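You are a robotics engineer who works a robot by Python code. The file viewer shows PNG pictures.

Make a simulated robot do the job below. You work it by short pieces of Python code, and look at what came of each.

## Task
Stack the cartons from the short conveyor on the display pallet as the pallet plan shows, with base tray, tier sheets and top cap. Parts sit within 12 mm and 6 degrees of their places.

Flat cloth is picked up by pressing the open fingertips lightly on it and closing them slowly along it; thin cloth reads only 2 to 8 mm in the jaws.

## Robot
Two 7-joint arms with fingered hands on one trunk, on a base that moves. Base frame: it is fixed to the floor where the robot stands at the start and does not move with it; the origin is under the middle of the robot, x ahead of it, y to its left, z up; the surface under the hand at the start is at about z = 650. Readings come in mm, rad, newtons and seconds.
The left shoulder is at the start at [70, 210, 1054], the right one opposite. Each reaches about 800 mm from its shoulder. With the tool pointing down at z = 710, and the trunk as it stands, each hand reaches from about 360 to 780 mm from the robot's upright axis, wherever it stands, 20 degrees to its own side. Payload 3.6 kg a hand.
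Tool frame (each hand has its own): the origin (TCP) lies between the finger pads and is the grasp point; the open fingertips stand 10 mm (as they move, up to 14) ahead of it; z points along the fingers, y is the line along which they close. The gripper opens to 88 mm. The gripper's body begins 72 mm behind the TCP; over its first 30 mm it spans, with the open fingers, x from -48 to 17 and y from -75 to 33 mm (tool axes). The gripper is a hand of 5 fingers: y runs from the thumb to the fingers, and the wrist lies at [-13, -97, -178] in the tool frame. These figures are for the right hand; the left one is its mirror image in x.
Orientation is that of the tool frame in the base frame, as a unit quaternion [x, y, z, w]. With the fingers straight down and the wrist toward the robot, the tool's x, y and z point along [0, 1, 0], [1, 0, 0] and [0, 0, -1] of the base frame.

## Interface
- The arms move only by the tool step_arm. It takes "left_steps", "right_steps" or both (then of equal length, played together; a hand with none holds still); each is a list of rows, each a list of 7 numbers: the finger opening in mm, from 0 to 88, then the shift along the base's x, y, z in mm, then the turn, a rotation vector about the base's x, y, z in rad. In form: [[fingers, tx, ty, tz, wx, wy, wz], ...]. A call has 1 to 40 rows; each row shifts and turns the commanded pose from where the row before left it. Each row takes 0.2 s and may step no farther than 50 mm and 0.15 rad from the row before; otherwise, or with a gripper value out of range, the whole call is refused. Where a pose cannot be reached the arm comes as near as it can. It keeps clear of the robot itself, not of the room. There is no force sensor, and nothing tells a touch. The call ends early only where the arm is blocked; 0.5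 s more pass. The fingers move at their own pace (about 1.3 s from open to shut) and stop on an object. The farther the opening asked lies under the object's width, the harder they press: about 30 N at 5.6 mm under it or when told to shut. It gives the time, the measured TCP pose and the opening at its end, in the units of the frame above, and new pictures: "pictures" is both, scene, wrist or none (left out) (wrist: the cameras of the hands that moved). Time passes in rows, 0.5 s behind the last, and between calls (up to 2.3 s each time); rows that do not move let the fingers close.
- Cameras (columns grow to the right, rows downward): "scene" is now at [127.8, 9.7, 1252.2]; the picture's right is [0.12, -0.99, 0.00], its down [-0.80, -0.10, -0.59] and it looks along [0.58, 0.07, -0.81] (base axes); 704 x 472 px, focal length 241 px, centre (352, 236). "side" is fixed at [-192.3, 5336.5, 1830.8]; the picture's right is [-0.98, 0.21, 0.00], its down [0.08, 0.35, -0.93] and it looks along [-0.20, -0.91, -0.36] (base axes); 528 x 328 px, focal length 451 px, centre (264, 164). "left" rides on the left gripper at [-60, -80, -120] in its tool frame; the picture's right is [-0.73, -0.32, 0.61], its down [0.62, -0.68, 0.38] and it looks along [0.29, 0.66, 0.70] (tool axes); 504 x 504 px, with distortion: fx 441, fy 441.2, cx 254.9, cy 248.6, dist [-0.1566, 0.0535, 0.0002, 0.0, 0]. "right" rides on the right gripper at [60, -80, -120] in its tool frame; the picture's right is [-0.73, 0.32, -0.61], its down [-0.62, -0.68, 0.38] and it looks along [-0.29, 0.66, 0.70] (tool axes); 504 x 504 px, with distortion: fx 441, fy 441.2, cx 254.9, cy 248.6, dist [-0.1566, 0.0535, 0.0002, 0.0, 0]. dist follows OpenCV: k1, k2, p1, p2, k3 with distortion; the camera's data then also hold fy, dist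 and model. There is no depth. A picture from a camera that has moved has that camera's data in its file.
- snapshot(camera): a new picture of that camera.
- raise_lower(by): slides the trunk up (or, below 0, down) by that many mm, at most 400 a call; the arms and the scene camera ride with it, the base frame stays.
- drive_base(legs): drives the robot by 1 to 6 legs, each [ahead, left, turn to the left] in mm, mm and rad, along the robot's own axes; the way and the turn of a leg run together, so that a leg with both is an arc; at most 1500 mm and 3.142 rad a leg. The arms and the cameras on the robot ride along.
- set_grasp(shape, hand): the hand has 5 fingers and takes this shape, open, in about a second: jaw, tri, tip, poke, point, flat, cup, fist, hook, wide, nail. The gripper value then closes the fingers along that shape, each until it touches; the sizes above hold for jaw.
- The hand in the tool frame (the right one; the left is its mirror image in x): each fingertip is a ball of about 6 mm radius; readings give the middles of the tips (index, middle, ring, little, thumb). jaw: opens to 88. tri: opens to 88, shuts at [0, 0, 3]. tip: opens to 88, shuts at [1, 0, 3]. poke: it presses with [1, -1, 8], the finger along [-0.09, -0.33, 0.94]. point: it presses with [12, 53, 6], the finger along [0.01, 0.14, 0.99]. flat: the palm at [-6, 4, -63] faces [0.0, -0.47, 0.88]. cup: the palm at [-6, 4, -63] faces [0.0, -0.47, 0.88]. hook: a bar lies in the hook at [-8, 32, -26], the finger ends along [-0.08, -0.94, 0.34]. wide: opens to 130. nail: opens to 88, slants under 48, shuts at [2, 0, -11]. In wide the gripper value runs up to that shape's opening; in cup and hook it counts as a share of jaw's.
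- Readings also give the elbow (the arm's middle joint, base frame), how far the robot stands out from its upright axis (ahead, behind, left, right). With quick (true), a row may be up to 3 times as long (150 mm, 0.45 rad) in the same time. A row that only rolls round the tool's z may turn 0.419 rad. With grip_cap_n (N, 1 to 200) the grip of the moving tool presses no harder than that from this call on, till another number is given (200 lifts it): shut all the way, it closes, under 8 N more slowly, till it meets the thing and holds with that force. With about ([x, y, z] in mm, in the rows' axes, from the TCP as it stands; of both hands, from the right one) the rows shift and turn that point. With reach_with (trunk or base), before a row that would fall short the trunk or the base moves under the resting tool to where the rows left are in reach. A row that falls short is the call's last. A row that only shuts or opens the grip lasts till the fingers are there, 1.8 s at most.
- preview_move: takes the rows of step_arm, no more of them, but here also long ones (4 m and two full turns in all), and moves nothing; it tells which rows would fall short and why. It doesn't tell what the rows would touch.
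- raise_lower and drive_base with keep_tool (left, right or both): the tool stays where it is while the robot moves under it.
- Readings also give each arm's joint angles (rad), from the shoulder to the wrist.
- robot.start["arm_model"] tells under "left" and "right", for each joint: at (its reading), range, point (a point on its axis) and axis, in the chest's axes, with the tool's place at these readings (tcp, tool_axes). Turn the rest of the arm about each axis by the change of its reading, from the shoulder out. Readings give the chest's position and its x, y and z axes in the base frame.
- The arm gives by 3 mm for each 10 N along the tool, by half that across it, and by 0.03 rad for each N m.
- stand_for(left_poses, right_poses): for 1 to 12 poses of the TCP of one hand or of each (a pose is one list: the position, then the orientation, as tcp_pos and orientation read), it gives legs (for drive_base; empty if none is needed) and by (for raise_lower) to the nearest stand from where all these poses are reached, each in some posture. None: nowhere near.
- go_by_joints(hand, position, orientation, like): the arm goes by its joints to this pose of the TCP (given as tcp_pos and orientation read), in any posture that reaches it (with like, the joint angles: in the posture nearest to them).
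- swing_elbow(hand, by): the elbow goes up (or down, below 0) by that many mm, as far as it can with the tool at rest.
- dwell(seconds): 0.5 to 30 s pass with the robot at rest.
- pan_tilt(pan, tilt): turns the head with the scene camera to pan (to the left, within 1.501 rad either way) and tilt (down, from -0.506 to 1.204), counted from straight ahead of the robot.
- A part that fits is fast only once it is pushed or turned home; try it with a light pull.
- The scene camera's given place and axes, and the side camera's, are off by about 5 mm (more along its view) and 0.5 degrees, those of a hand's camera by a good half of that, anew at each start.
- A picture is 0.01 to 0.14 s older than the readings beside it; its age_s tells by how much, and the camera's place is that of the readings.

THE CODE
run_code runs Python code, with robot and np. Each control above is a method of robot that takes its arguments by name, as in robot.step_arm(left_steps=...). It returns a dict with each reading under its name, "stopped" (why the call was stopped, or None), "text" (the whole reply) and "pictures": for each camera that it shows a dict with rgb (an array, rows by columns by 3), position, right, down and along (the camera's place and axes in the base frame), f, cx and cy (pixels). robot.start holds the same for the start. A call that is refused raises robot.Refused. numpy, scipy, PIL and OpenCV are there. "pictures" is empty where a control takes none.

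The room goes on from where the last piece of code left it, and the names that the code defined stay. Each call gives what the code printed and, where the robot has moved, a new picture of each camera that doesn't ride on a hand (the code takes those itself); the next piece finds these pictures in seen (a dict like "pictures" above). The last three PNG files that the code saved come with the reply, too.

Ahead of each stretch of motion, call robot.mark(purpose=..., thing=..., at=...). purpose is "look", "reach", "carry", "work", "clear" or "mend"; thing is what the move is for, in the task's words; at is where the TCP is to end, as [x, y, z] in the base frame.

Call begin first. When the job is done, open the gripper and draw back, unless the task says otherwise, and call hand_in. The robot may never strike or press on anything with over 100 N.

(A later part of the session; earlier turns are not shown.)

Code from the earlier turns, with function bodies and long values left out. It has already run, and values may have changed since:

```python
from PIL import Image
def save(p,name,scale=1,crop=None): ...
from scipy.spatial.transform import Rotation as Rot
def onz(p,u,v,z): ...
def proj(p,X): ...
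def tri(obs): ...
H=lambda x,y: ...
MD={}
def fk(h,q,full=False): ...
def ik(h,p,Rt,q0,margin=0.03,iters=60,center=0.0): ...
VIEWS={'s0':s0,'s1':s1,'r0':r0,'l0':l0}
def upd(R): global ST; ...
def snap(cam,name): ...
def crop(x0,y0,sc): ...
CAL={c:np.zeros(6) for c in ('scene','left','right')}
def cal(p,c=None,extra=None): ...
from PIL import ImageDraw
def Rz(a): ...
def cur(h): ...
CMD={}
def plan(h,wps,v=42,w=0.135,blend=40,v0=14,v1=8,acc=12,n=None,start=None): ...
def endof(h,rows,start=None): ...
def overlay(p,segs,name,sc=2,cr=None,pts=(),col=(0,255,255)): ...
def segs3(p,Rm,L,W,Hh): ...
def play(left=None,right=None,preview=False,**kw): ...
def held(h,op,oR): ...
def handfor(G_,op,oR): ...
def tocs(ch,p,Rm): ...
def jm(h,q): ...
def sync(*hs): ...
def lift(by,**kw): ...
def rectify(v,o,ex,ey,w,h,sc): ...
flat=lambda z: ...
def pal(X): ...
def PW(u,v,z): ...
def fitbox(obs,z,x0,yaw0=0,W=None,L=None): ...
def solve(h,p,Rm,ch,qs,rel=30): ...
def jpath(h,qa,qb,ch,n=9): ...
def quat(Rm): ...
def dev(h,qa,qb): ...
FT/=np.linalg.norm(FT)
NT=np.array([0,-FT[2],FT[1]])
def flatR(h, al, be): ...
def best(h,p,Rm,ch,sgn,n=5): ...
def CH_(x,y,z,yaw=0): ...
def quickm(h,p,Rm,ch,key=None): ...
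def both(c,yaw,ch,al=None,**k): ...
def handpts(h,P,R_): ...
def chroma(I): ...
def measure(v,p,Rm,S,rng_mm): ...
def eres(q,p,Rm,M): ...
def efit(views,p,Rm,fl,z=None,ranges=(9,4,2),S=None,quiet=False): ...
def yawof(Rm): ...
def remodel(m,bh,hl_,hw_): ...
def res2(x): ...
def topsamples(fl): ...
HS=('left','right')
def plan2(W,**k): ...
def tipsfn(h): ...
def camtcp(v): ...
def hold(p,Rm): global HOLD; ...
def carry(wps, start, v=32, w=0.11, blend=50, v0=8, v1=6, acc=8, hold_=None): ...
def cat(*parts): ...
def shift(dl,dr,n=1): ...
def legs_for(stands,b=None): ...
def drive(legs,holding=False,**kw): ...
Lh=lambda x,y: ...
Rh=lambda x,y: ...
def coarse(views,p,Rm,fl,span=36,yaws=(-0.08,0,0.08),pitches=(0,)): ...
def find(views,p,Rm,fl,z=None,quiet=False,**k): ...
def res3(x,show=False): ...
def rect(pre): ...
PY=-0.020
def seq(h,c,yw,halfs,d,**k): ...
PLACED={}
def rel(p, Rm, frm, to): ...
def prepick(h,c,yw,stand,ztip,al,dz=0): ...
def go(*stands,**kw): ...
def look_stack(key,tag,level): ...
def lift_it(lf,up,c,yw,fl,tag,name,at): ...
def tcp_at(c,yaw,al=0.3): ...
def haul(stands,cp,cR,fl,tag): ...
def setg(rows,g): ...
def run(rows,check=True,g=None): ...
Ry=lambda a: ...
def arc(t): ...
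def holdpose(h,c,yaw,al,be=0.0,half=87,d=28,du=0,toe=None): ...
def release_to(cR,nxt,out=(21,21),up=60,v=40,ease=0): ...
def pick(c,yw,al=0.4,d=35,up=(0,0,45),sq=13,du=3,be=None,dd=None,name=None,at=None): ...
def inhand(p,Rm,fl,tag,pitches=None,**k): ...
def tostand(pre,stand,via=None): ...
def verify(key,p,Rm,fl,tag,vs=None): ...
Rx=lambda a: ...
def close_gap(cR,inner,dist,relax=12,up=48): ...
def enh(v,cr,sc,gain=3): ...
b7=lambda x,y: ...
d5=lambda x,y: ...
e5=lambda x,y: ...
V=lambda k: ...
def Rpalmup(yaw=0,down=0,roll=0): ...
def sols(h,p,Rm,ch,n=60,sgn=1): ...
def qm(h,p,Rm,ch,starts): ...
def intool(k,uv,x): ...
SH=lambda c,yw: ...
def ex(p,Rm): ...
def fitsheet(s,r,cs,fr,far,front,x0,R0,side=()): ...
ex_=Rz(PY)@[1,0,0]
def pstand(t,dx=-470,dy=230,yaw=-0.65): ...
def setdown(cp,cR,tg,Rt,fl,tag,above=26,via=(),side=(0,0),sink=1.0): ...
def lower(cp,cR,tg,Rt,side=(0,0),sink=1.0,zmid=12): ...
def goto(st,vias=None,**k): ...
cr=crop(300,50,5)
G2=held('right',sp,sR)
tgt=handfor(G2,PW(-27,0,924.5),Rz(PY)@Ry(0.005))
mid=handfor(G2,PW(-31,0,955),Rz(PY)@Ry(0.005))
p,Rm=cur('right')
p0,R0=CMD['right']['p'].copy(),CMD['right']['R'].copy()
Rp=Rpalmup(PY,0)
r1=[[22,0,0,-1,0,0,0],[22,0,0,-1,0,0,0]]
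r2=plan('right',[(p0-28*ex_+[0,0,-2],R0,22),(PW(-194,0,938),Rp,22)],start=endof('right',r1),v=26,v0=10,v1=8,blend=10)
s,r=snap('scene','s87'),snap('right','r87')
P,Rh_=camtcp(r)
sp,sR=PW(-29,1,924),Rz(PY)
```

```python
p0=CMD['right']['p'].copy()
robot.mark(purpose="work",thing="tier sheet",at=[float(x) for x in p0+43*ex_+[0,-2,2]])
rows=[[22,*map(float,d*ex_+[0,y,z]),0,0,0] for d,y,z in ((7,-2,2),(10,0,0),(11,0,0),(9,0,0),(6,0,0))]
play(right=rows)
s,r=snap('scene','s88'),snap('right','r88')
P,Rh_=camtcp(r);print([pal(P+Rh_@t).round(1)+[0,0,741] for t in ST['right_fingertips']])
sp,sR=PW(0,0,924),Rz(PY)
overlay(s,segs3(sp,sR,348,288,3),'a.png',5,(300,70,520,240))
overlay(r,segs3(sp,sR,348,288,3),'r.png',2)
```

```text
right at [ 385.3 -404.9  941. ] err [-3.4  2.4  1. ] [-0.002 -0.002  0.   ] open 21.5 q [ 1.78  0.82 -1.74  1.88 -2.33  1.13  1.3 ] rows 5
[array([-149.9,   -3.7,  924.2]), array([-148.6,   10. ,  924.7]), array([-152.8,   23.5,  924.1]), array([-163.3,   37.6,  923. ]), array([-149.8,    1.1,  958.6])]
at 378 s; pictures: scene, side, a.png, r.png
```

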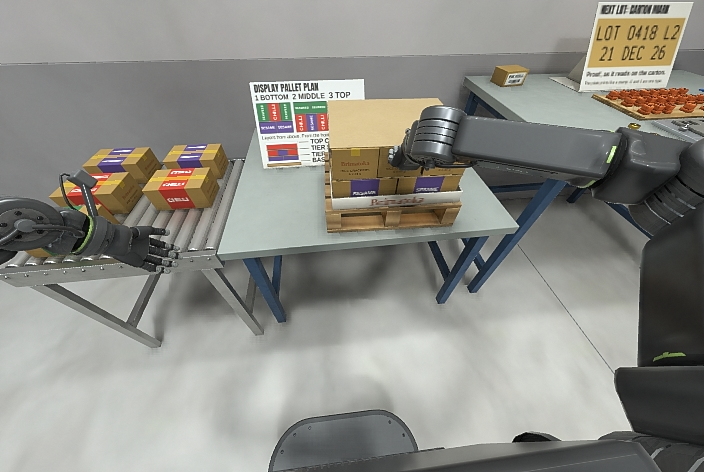

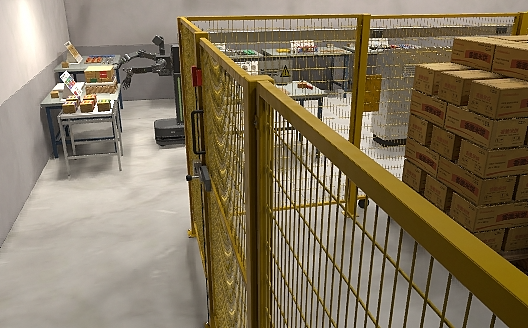

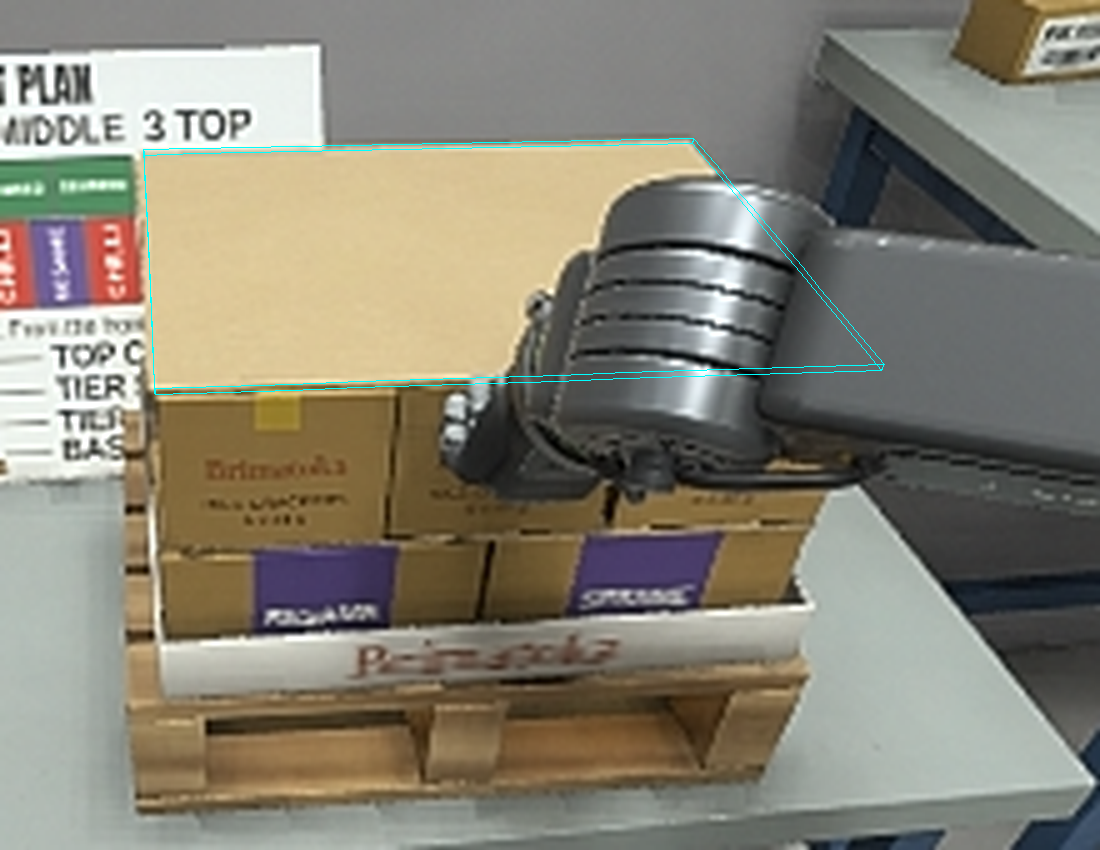

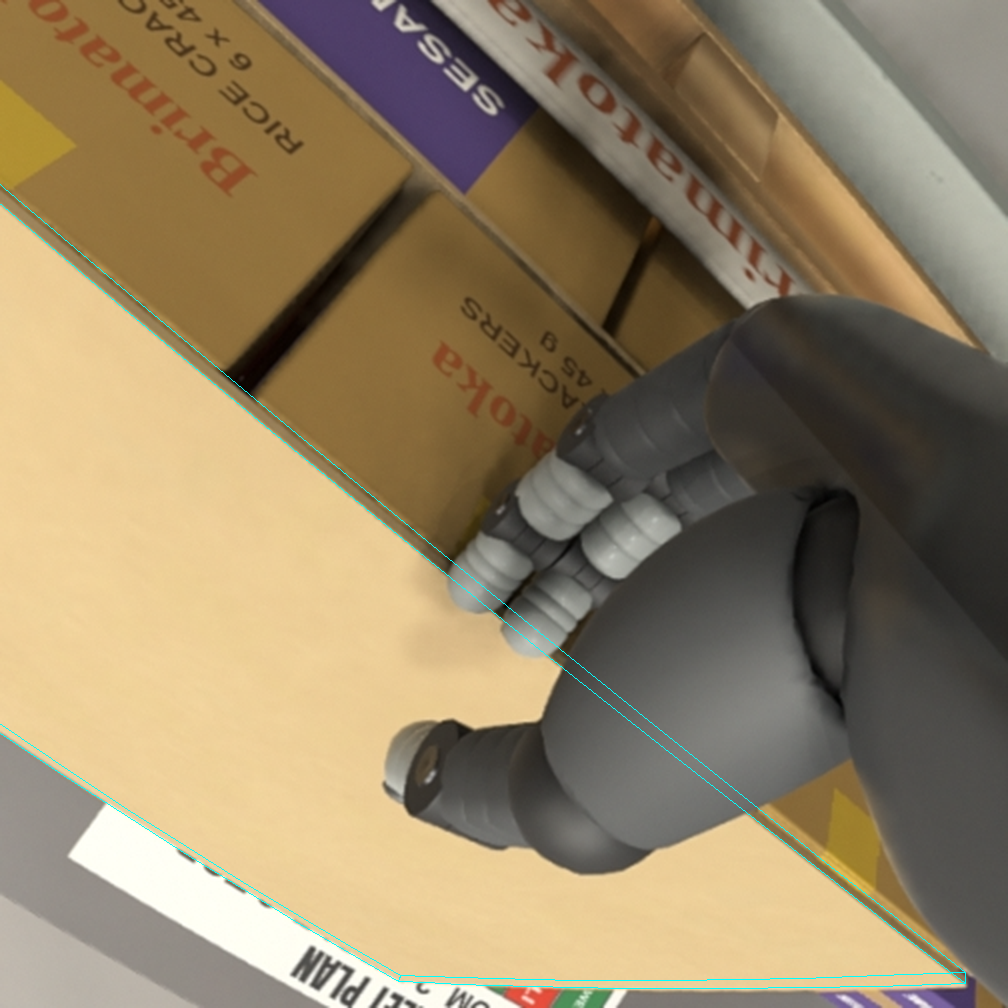

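```python
for h in HS: print(h,{k:np.round(v,2) for k,v in MD[h].items()})
save(VIEWS['r70'],'a.png',4,(0,0,252,252))
save(VIEWS['r84'],'b.png',5,(330,330,504,504))
save(VIEWS['r83'],'c.png',5,(330,330,504,504))
```

```text
left {'ax': array([[ 0.  , -1.  , -0.  ],
       [ 0.64, -0.  ,  0.77],
       [-0.07, -1.  ,  0.06],
       [ 0.37, -0.08, -0.92],
       [-0.72,  0.6 , -0.34],
       [-0.48, -0.8 , -0.37],
       [-0.6 , -0.  ,  0.8 ]]), 'pt': array([[ 67.5, 141.6,   0.4],
       [ 67.5, 209.5,   0.5],
       [ 74.2, 301.2,  -4.9],
       [116.6, 513.7,  -6.5],
       [201. , 481.3,  30.3],
       [344.5, 363.1,  98.5],
       [377.7, 363.1,  54.7]]), 'at': array([ 0.88,  1.48, -0.5 ,  2.17,  1.34, -1.41,  0.65]), 'rg': array([[-1.15,  2.97],
       [-0.4 ,  2.57],
       [-2.57,  2.57],
       [ 0.03,  2.51],
       [-2.86,  2.86],
       [-1.41,  1.41],
       [-3.  ,  3.  ]]), 'tcp': array([442. , 350.6, -79. ]), 'R': array([[-0.,  1.,  0.],
       [ 1.,  0.,  0.],
       [ 0.,  0., -1.]])}
right {'ax': array([[ 0.  , -1.  , -0.  ],
       [ 0.31,  0.  , -0.95],
       [ 0.67, -0.71,  0.22],
       [-0.28,  0.03,  0.96],
       [ 0.37,  0.93,  0.08],
       [-0.75,  0.35, -0.57],
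       [ 0.6 ,  0.  , -0.8 ]]), 'pt': array([[  67.5, -143.1,    0.2],
       [  67.5, -211. ,    0.2],
       [ 129.1, -276.4,   20.3],
       [ 292.7, -408.5,   72.7],
       [ 352.9, -333.3,   88.5],
       [ 426.2, -150.1,  104.9],
       [ 459.5, -150.1,   61.1]]), 'at': array([ 1.89,  0.79, -1.61,  1.97, -1.9 ,  1.41, -1.93]), 'rg': array([[-1.15,  2.97],
       [-0.4 ,  2.57],
       [-2.57,  2.57],
       [ 0.03,  2.51],
       [-2.86,  2.86],
       [-1.41,  1.41],
       [-3.  ,  3.  ]]), 'tcp': array([ 523.7, -137.4,  -72.5]), 'R': array([[-0.,  1.,  0.],
       [ 1., -0.,  0.],
       [ 0.,  0., -1.]])}
at 378 s; pictures: a.png, b.png, c.png
```

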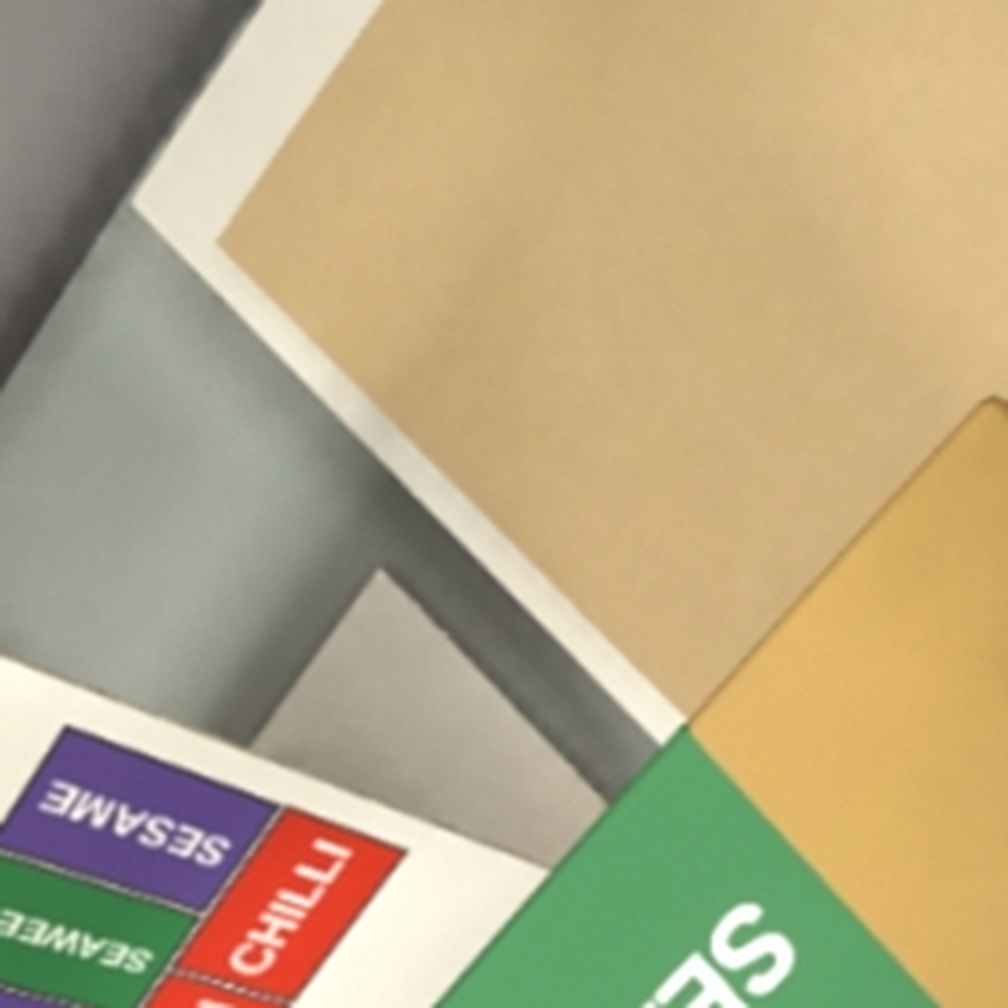

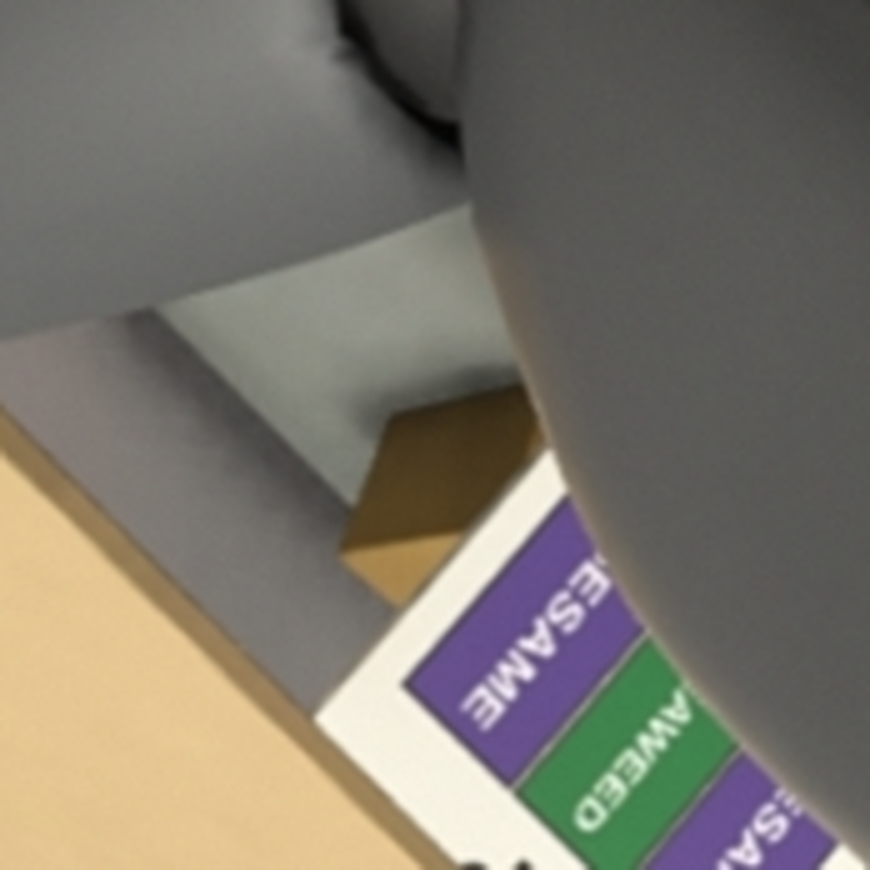

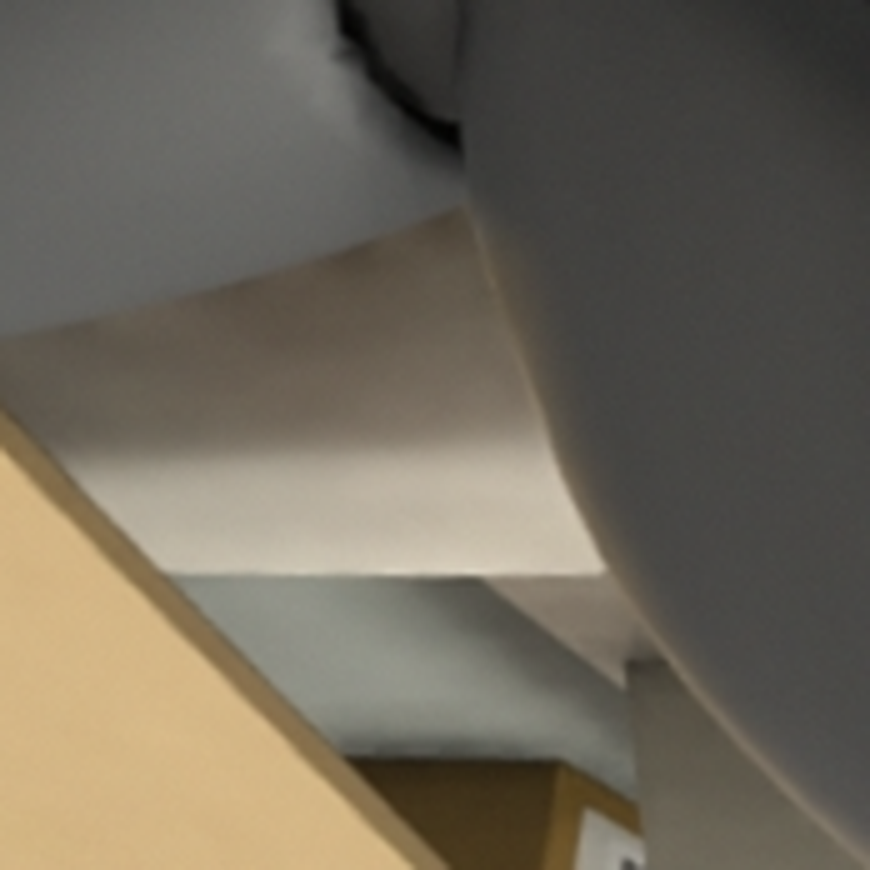

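```python
print('cap FR',onz(V('r84'),*H(521,95),689).round(1),onz(V('r83'),*H(222,64),689).round(1),onz(V('r80'),*H(179,291),689).round(1),onz(V('r85'),*H(123,184),689).round(1))
print('cap FR tri',tri([(V('r84'),*H(521,95)),(V('r83'),*H(222,64)),(V('r80'),*H(179,291)),(V('r85'),*H(123,184))]))
print('cap FR bottom',tri([(V('r84'),*H(557,73)),(V('r83'),*H(310,3)),(V('r80'),*H(223,254)),(V('r85'),*H(161,160))]))
print('cap BR',onz(V('r84'),*H(309,381),689).round(1),'BL',onz(V('r70'),*crop(0,0,4)(133,204),689).round(1))
print('foot',onz(V('r70'),*crop(0,0,4)(380,569),654).round(1),onz(V('r70'),*crop(0,0,4)(608,803),654).round(1))
print('board BR',onz(V('l70'),*H(403,197),654).round(1))
print('board TR',tri([(V('r84'),*crop(330,330,5)(315,718)),(V('s88'),*crop(300,70,5)(320,44)),(V('r88'),*H(68,857)),(V('s84'),*crop(300,30,5)(53,421))]))
print('table back edge',onz(V('r70'),*crop(0,0,4)(0,385),651).round(),'right edge',onz(V('r84'),*H(577,0),651).round(),onz(V('r80'),*H(345,0),651).round(),onz(V('r80'),*H(0,535),651).round())
print('bench edge',[onz(V('s84'),*u,845).round() for u in [(489,157),(596,265),(703,249),(449,101)]])
for h in HS:
    P=MD[h]['pt'];print([round(float(np.linalg.norm(P[i+1]-P[i])),1) for i in range(6)],np.linalg.norm(P[3]-P[1]),np.linalg.norm(P[5]-P[3]),MD[h]['R'].T@(P[5]-MD[h]['tcp']),MD[h]['R'].T@(P[6]-MD[h]['tcp']))
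print(FT,NT)
```

```text
cap FR [ 795.2 -797.1  689. ] [ 797.5 -797.4  689. ] [ 792.9 -797.1  689. ] [ 805.5 -800.4  689. ]
cap FR tri (array([ 788.121, -794.451,  698.635]), [array([0.8, 0.1]), array([-0.5, -0.5]), array([-0.7,  3.9]), array([-0.1, -1.7])])
cap FR bottom (array([ 790.909, -796.359,  658.317]), [array([-0.3,  0.2]), array([ 1.6, -3.7]), array([-0.4,  1.5]), array([-0.1,  0.2])])
cap BR [1106.7 -788.7  689. ] BL [1098.3 -416.6  689. ]
foot [ 950.5 -379.3  654. ] [ 827. -383.  654.]
board BR [ 762.6 -382.   654. ]
board TR (array([ 884.583, -381.042,  909.617]), [array([-14.4,  33.6]), array([1.9, 3.9]), array([ 3.9, -6.7]), array([1. , 5.6])])
table back edge [1138. -311.  651.] right edge [ 758. -814.  651.] [ 686. -818.  651.] [1042. -807.  651.]
bench edge [array([ 753., -873.,  845.]), array([ 385., -895.,  845.]), array([  400., -1133.,   845.]), array([1160., -908.,  845.])]
[67.9, 92.1, 216.7, 97.6, 198.0, 55.0] 308.2165634744506 292.6495685969826 [  12.662  -96.893 -177.82 ] [  12.62   -63.843 -133.908]
[67.9, 92.1, 216.7, 97.6, 198.0, 55.0] 308.18426306351205 292.6254431863367 [ -12.576  -96.861 -177.759] [ -12.606  -63.719 -133.839]
[0.    0.882 0.471] [ 0.    -0.471  0.882]
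at 378 s; pictures: none, as the robot has not moved
```

```python
CAPC=np.array([946,-606.3,690.]);CAPY=0.023
JT={'right':np.array([[5,49.5,2.5],[-9,50.3,3],[-23,50.5,0.4],[-36,48,-16],[0,-50,1.]])};JT['left']=JT['right']*[-1,1,1]
def jawR(h,al,tau):
    sgn=1 if h=='right' else -1      # n: inward direction in cap frame
    n=np.array([0,sgn,0.]);f=np.array([np.sin(al),0,-np.cos(al)])
    z=f*np.cos(tau)+n*np.sin(tau);y=-n*np.cos(tau)+f*np.sin(tau)
    return np.c_[np.cross(y,z),y,z]
def cappose(h,c,Rc,al,tau,out=0,d=24,du=0,dz=0,toe=0):
    sgn=1 if h=='right' else -1;R0=Rz(-sgn*toe)@jawR(h,al,tau);T=JT[h]@R0.T
    ref=np.array([T[:3,0].mean(),T[:3,1].mean()+sgn*6,T[:3,2].mean()])
    return np.array(c,float)+Rc@(np.array([du,-sgn*(186.5+out),-d+dz])-ref),Rc@R0
def dbox(X,c,Rb,hs):
    q=np.abs((X-c)@Rb)-hs;return np.linalg.norm(np.maximum(q,0),axis=1)+np.minimum(q.max(1),0)
tb=np.arctan2(900-762,912-654)
OBS={'stack':(PW(0,0,875),Rz(PY),np.array([147,177,135.])),'board':(np.array([831,-170,783.]),Ry(tb),np.array([4,211,148.])),
     'bench':(np.array([780,-1400,820.]),np.eye(3),np.array([390,505,27.])),'pallet':(PW(0,0,716),Rz(PY),np.array([160,200,68.]))}
def spheres(h,q,ch):
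    P,Rt,pts,axs=fk(h,q,True);W=lambda X:ch[0]+np.atleast_2d(X)@ch[1].T;m=1 if h=='right' else -1
    S=[(np.linspace(pts[2],pts[3],5),66,'upper'),(pts[3][None],70,'elbow'),(np.linspace(pts[4],pts[5],6),48,'fore'),(pts[5][None],54,'wrist'),(pts[6][None],46,'j7'),
       (P+np.array([[60*m,-80,-120],[50*m,-90,-140]])@Rt.T,28,'cam'),
       (P+np.array([[x*m,y,z] for x in (0,-30) for y,z in ((-25,-105),(5,-75),(-30,-70))])@Rt.T,24,'palm'),
       (P+np.array([[x*m,y,z] for x in (8,-14,-38) for y,z in ((25,-55),(50,-33),(54,-12))])@Rt.T,10,'fing')]
    return [(W(X),r,n) for X,r,n in S]
def clear(h,q,ch,obs=None):
    return min((float((dbox(X,*o).min()-r).round(0)),n,k) for X,r,n in spheres(h,q,ch) for k,o in (obs or OBS).items())
def swivel(h,p,Rm,ch,q0,n=14,st=0.12):
    pc,Rc=tocs(ch,p,Rm);q,ep,er=ik(h,pc,Rc,q0,0.02,60)
    if ep>1 or er>0.005: return []
    out=[q]
    for sg in (1,-1):
        qq=q;nl=None
        for i in range(n):
            P,R_,pts,axs=fk(h,qq,True);J=np.vstack([np.cross(axs,P-pts).T/300,axs.T]);nv=np.linalg.svd(J)[2][-1]
            nv=nv*(sg*np.sign(nv[2]) if nl is None else np.sign(nv@nl));nl=nv
            q2,ep,er=ik(h,pc,Rc,qq+st*nv,0.02,12)
            if ep>1 or er>0.005 or np.abs(q2-qq).max()<0.02: break
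            qq=q2;out.append(qq)
    return out
print(np.round(JT['right']@jawR('right',0.4,0.45).T,1),jawR('right',0.4,0.45)@[-13,-97,-178])
Q0=np.array([1.6,0.6,-1.9,1.3,-1.5,0.5,-0.8])
import itertools,time
t0=time.time()
for (x,y,ya),z,al in itertools.product([(280,-480,0),(330,-480,0),(380,-480,0),(330,-460,-0.2)],(1160,1220),(0.2,0.45)):
    ch=CH_(x,y,z,ya);o=[]
    for h in HS:
        p,Rm=cappose(h,CAPC,Rz(CAPY),al,0.45);qs=swivel(h,p,Rm,ch,Q0)
        if not qs: o.append(None);continue
        b=max(qs,key=lambda q:clear(h,q,ch)[0]);o.append((clear(h,b,ch),b.round(1).tolist()))
    print((x,y,ya),z,al,o)
print(time.time()-t0,HS)
```

```text
[[ 13.9 -43.5 -20. ]
 [  1.3 -44.  -26.1]
 [-12.5 -45.3 -29.5]
 [-30.6 -50.2 -20. ]
 [ -8.1  45.5  19.2]] [-90.82    9.92  181.426]
(280, -480, 0) 1160 0.2 [None, None]
(280, -480, 0) 1160 0.45 [None, ((87.0, 'palm', 'bench'), [1.2, 0.4, -2.2, 0.7, -1.7, 0.5, -0.8])]
(280, -480, 0) 1220 0.2 [None, None]
(280, -480, 0) 1220 0.45 [None, None]
(330, -480, 0) 1160 0.2 [((-60.0, 'elbow', 'stack'), [1.1, -0.3, -2.2, 0.2, -1.5, 1.0, -0.9]), ((86.0, 'palm', 'bench'), [1.3, 0.4, -2.2, 0.8, -1.6, 0.8, -1.0])]
(330, -480, 0) 1160 0.45 [((-8.0, 'elbow', 'stack'), [1.4, -0.1, -2.5, 0.9, -1.7, 0.7, -0.1]), ((87.0, 'palm', 'bench'), [1.4, 0.5, -2.3, 1.1, -2.1, 0.6, -0.4])]
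(330, -480, 0) 1220 0.2 [None, None]
(330, -480, 0) 1220 0.45 [((-40.0, 'elbow', 'stack'), [1.0, -0.3, -2.2, 0.2, -1.9, 0.7, -0.5]), ((87.0, 'palm', 'bench'), [1.2, 0.4, -2.3, 0.8, -2.0, 0.4, -0.5])]
(380, -480, 0) 1160 0.2 [((19.0, 'fore', 'board'), [1.4, -0.1, -2.5, 0.9, -1.4, 0.8, -0.4]), ((86.0, 'palm', 'bench'), [1.4, 0.5, -2.3, 1.2, -1.7, 0.7, -0.7])]
(380, -480, 0) 1160 0.45 [((33.0, 'elbow', 'stack'), [1.4, -0.1, -2.5, 1.2, -2.0, 0.8, 0.2]), ((87.0, 'palm', 'bench'), [1.4, 0.6, -2.3, 1.4, -2.4, 0.7, -0.1])]
(380, -480, 0) 1220 0.2 [((2.0, 'elbow', 'stack'), [1.2, -0.2, -2.5, 0.5, -1.4, 0.8, -0.6]), ((86.0, 'palm', 'bench'), [1.2, 0.4, -2.3, 0.9, -1.7, 0.6, -0.8])]
(380, -480, 0) 1220 0.45 [((21.0, 'elbow', 'stack'), [1.2, -0.1, -2.5, 0.9, -2.0, 0.7, 0.1]), ((87.0, 'palm', 'bench'), [1.2, 0.5, -2.3, 1.1, -2.4, 0.6, -0.1])]
(330, -460, -0.2) 1160 0.2 [((16.0, 'elbow', 'stack'), [1.4, 0.0, -2.5, 0.8, -1.3, 0.8, -0.4]), None]
(330, -460, -0.2) 1160 0.45 [((26.0, 'elbow', 'stack'), [1.4, 0.1, -2.5, 1.1, -1.9, 0.8, 0.2]), ((87.0, 'palm', 'bench'), [1.3, 0.2, -2.2, 0.8, -1.8, 0.6, -0.8])]
(330, -460, -0.2) 1220 0.2 [((-23.0, 'elbow', 'stack'), [1.1, -0.1, -2.5, 0.3, -1.2, 0.8, -0.8]), None]
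(330, -460, -0.2) 1220 0.45 [((15.0, 'elbow', 'stack'), [1.2, 0.0, -2.5, 0.8, -1.9, 0.7, 0.1]), None]
1.107384443283081 ('left', 'right')
at 378 s; pictures: none, as the robot has not moved
```

```python
d=snap('side','d88');print(ST['robot x, y, heading'],ST['chest position'])
b=ST['robot x, y, heading']
sg=[]
for x in (-300,-200,-100,0,100,200): sg.append((np.array([b[0]+x,b[1],0]),np.array([b[0]+x,b[1],1500])))
for z in (0,200,400,600,800,900,1000,1100,1200): sg.append((np.array([b[0]-300,b[1],z]),np.array([b[0]+200,b[1],z])))
if 'side' not in CAL: CAL['side']=np.zeros(6)
overlay(d,sg,'a.png',8,(110,20,240,160))
save(d,'b.png',8,(110,20,240,160))
print(CAL['side'])
```

```text
[-263.2, -212.9, 0.004] [-259.7, -211.2, 1009.0]
[0. 0. 0. 0. 0. 0.]
at 378 s; pictures: a.png, b.png
```

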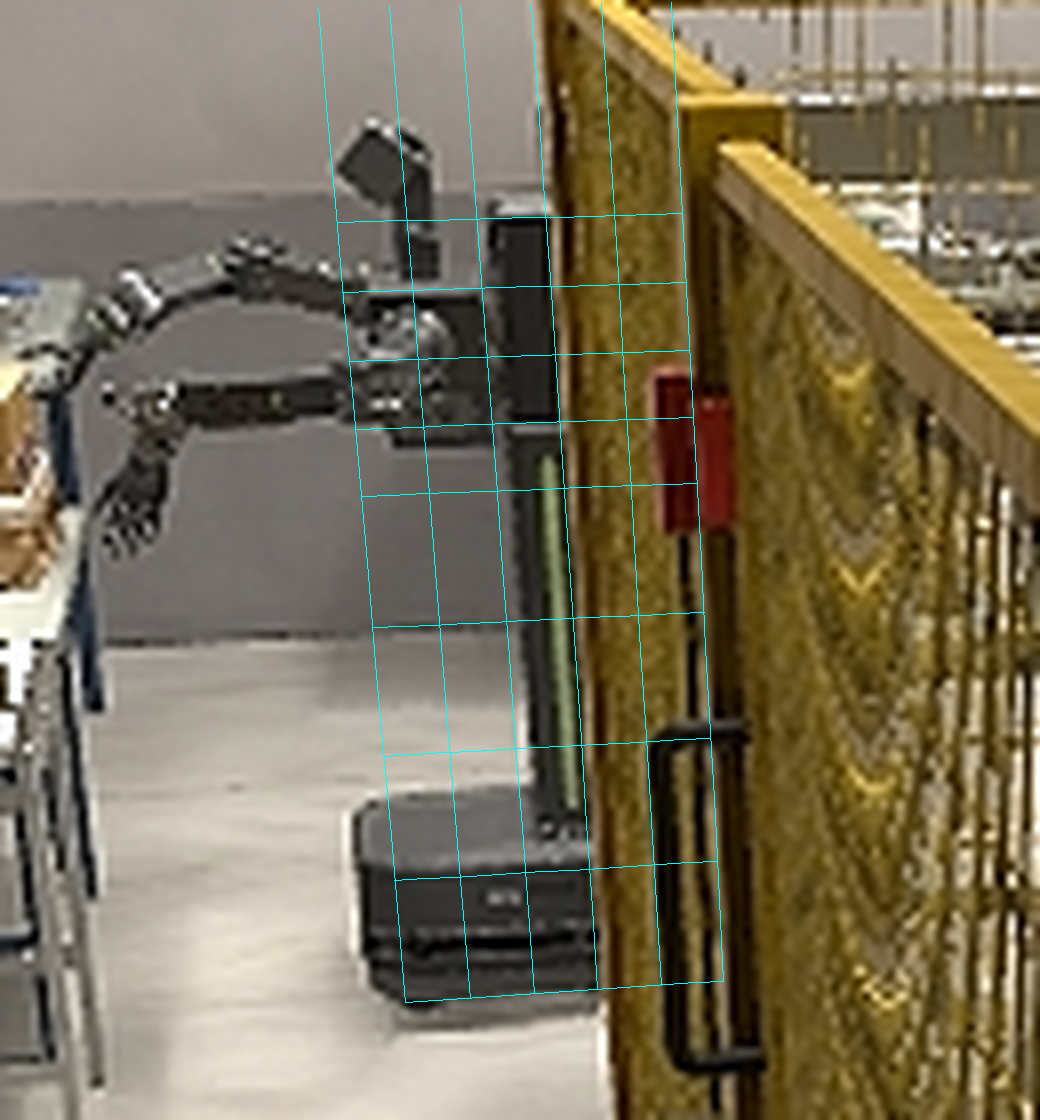

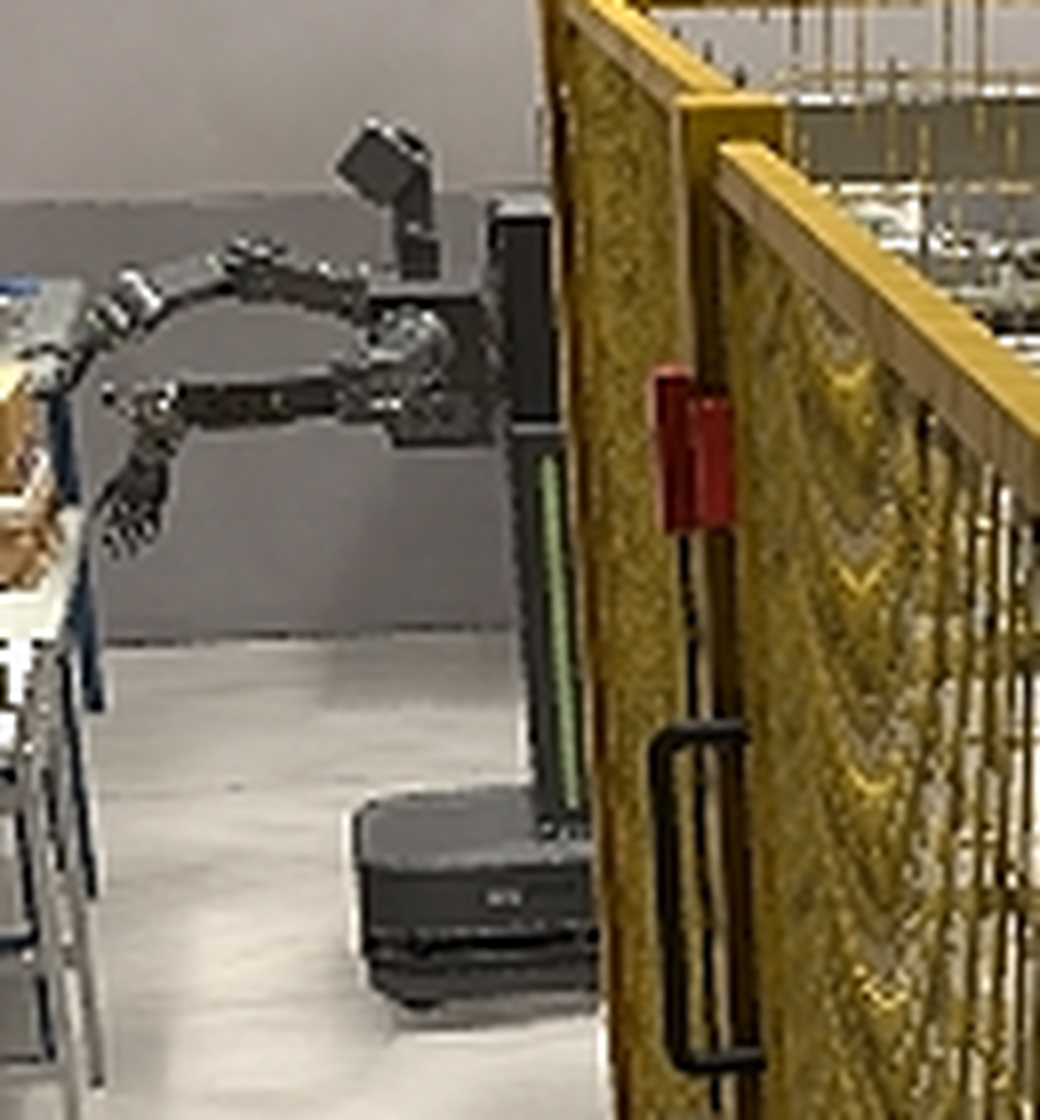

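```python
OBS['table']=(np.array([740,-355,630.]),Rz(0.025),np.array([397,455,22.]))
def bodyclear(ch):
    g=lambda xs,ys,zs:np.array([[x,y,z] for x in xs for y in ys for z in zs],float)@ch[1].T+ch[0]
    X=np.vstack([g(np.linspace(-30,120,5),np.linspace(-140,140,7),(-160,-100)),g((-45,),(-60,0,60),np.linspace(-700,0,36))])
    return min(float(dbox(X,*OBS[k]).min().round()) for k in ('stack','table','pallet'))
OB2={k:OBS[k] for k in ('stack','board','bench','pallet')}
res=[];t0=time.time()
for dxc in (0,-70):
  c_=CAPC+[dxc,0,0]
  for x,y,ya,z in itertools.product((260,300,340,370),(-470,-420,-370),(0,-0.15,-0.3),(1100,1190,1215)):
    ch=CH_(x,y,z,ya);bc=bodyclear(ch);lc=legs_for([(x,y,ya)],(x-1,y,ya))[1]
    if bc<20 or lc<52: continue
    bb={}
    for h in ('right','left'):
        best=(-99,)
        for al,tau in ((0.3,0.45),(0.5,0.45),(0.65,0.45),(0.3,0.6),(0.5,0.6)):
            if h=='right' and tau>0.5: continue
            p,Rm=cappose(h,c_,Rz(CAPY),al,tau);qs=swivel(h,p,Rm,ch,Q0,n=8 if h=='left' else 0,st=0.2)
            for q in qs:
                cl=clear(h,q,ch,OB2) if q[3]>0.5 else (-99,)
                if cl[0]>best[0]: best=(cl[0],cl[1:],al,tau,q.round(1).tolist())
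        bb[h]=best
        if best[0]<0: break
    if 'left' in bb: res.append((min(bb['left'][0],bb['right'][0]),dxc,(x,y,ya,z),bc,round(lc),bb['left'],bb['right'][2]))
res.sort(key=lambda t:-t[0])
for dxc in (0,-70):
    for r_ in [r_ for r_ in res if r_[1]==dxc][:14]: print(r_)
print(time.time()-t0)
```

```text
(32.0, 0, (340, -420, -0.3, 1190), 20.0, 91, (32.0, ('j7', 'board'), 0.5, 0.45, [1.3, 0.1, -2.5, 1.1, -2.0, 0.8, 0.3]), 0.65)
(22.0, 0, (340, -470, -0.15, 1190), 20.0, 57, (22.0, ('elbow', 'stack'), 0.5, 0.45, [1.3, 0.0, -2.5, 1.0, -2.0, 0.8, 0.2]), 0.5)
(17.0, 0, (340, -470, -0.15, 1215), 40.0, 57, (17.0, ('elbow', 'stack'), 0.5, 0.45, [1.2, -0.0, -2.5, 0.9, -2.0, 0.7, 0.2]), 0.65)
(6.0, 0, (300, -470, -0.15, 1190), 20.0, 54, (6.0, ('j7', 'board'), 0.5, 0.6, [1.3, 0.1, -2.5, 0.9, -2.0, 0.5, 0.1]), 0.65)
(6.0, 0, (340, -470, 0, 1190), 20.0, 70, (6.0, ('elbow', 'stack'), 0.5, 0.6, [1.3, -0.0, -2.5, 0.9, -2.1, 0.6, 0.1]), 0.5)
(6.0, 0, (340, -470, 0, 1215), 45.0, 70, (6.0, ('j7', 'board'), 0.5, 0.6, [1.2, -0.1, -2.5, 0.8, -2.0, 0.5, 0.1]), 0.5)
(6.0, 0, (340, -420, -0.15, 1190), 20.0, 106, (6.0, ('j7', 'board'), 0.5, 0.6, [1.3, 0.0, -2.5, 1.0, -2.1, 0.7, 0.3]), 0.65)
(6.0, 0, (340, -420, -0.15, 1215), 38.0, 106, (6.0, ('j7', 'board'), 0.5, 0.6, [1.2, -0.0, -2.5, 0.9, -2.1, 0.6, 0.2]), 0.65)
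(2.0, 0, (340, -370, -0.15, 1190), 20.0, 156, (2.0, ('elbow', 'stack'), 0.5, 0.6, [1.3, -0.1, -2.5, 0.8, -1.9, 0.7, 0.2]), 0.65)
(-5.0, 0, (340, -370, -0.15, 1215), 37.0, 156, (-5.0, ('elbow', 'stack'), 0.5, 0.6, [1.2, -0.2, -2.5, 0.7, -1.8, 0.6, 0.1]), 0.65)
(-6.0, 0, (340, -420, 0, 1190), 20.0, 120, (-6.0, ('elbow', 'stack'), 0.5, 0.6, [1.2, -0.2, -2.5, 0.8, -1.9, 0.6, 0.0]), 0.65)
(-13.0, 0, (340, -420, 0, 1215), 45.0, 120, (-13.0, ('elbow', 'stack'), 0.5, 0.6, [1.1, -0.2, -2.5, 0.6, -1.8, 0.6, -0.1]), 0.65)
(-20.0, 0, (300, -470, 0, 1190), 20.0, 70, (-20.0, ('elbow', 'stack'), 0.5, 0.6, [1.2, -0.1, -2.5, 0.6, -1.7, 0.5, -0.3]), 0.65)
(-99, 0, (300, -470, 0, 1215), 45.0, 70, (-99,), 0.65)
(18.0, -70, (300, -420, -0.3, 1190), 20.0, 92, (18.0, ('palm', 'board'), 0.3, 0.45, [1.3, 0.2, -2.4, 1.1, -1.8, 0.9, 0.1]), 0.65)
(18.0, -70, (300, -420, -0.3, 1215), 45.0, 92, (18.0, ('palm', 'board'), 0.3, 0.45, [1.3, 0.1, -2.4, 1.0, -1.8, 0.8, 0.0]), 0.65)
(18.0, -70, (300, -370, -0.3, 1190), 20.0, 142, (18.0, ('elbow', 'stack'), 0.3, 0.45, [1.3, -0.0, -2.5, 0.9, -1.6, 0.8, -0.0]), 0.65)
(18.0, -70, (340, -470, 0, 1190), 20.0, 70, (18.0, ('palm', 'board'), 0.3, 0.45, [1.4, -0.1, -2.5, 1.1, -1.8, 0.8, -0.0]), 0.3)
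(18.0, -70, (340, -470, -0.15, 1190), 20.0, 57, (18.0, ('palm', 'board'), 0.3, 0.45, [1.3, 0.2, -2.3, 1.3, -2.0, 1.0, 0.1]), 0.5)
(18.0, -70, (340, -470, -0.15, 1215), 40.0, 57, (18.0, ('palm', 'board'), 0.3, 0.45, [1.2, 0.2, -2.3, 1.2, -2.1, 0.9, 0.1]), 0.5)
(18.0, -70, (340, -420, -0.15, 1190), 20.0, 106, (18.0, ('palm', 'board'), 0.3, 0.45, [1.3, 0.0, -2.4, 1.1, -1.9, 0.9, 0.1]), 0.5)
(18.0, -70, (340, -420, -0.15, 1215), 38.0, 106, (18.0, ('palm', 'board'), 0.3, 0.45, [1.2, -0.0, -2.4, 1.0, -1.9, 0.9, 0.0]), 0.5)
(18.0, -70, (340, -420, -0.3, 1190), 20.0, 91, (18.0, ('palm', 'board'), 0.3, 0.45, [1.3, 0.3, -2.3, 1.3, -2.0, 1.0, 0.2]), 0.5)
(18.0, -70, (340, -420, -0.3, 1215), 28.0, 91, (18.0, ('palm', 'board'), 0.3, 0.45, [1.2, 0.2, -2.3, 1.2, -2.0, 0.9, 0.2]), 0.5)
(18.0, -70, (340, -370, -0.3, 1190), 20.0, 141, (18.0, ('palm', 'board'), 0.3, 0.45, [1.3, 0.1, -2.3, 1.1, -1.9, 1.0, 0.1]), 0.65)
(18.0, -70, (340, -370, -0.3, 1215), 27.0, 141, (18.0, ('elbow', 'stack'), 0.3, 0.45, [1.2, 0.1, -2.3, 1.0, -2.0, 1.0, 0.1]), 0.65)
(17.0, -70, (300, -470, -0.15, 1190), 20.0, 54, (17.0, ('fore', 'stack'), 0.3, 0.45, [1.4, 0.0, -2.5, 1.1, -1.7, 0.8, -0.0]), 0.5)
(15.0, -70, (340, -470, 0, 1215), 45.0, 70, (15.0, ('fore', 'stack'), 0.3, 0.45, [1.3, -0.1, -2.5, 0.9, -1.7, 0.8, -0.1]), 0.5)
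12.071634292602539
at 378 s; pictures: none, as the robot has not moved
```

```python
def drawmodel(v,name,sc=2,cr=None,hs=HS):
    st_=v['state'];ch=(np.array(st_['chest position']),np.array(st_['chest axes']).T);q_=cal(v)
    im=Image.fromarray(v['rgb']);cr=cr or (0,0,im.width,im.height);im=im.crop(cr);im=im.resize((im.width*sc,im.height*sc),Image.LANCZOS);d=ImageDraw.Draw(im)
    for h in hs:
        for X,r_,n in spheres(h,np.array(st_[h+'_joint angles']),ch):
            for x in X:
                dv=x-q_['position'];D=np.linalg.norm(dv)
                if dv@q_['along']<r_+20: continue
                a=np.cross(dv,[0.3,0.2,1]);a/=np.linalg.norm(a);b_=np.cross(dv/D,a);t=np.linspace(0,6.2832,30)[:,None]
                k=r_/np.sqrt(1-(r_/D)**2);U=(proj(q_,x+k*(a*np.cos(t)+b_*np.sin(t)))+0.5-cr[:2])*sc
                d.line([tuple(u) for u in U],fill=(0,255,255) if n!='elbow' else (255,0,255))
    im.save(name)
drawmodel(VIEWS['s59'],'a.png',2)
drawmodel(VIEWS['s86'],'b.png',2)
drawmodel(VIEWS['s78'],'c.png',2)
```

```text
at 378 s; pictures: a.png, b.png, c.png
```

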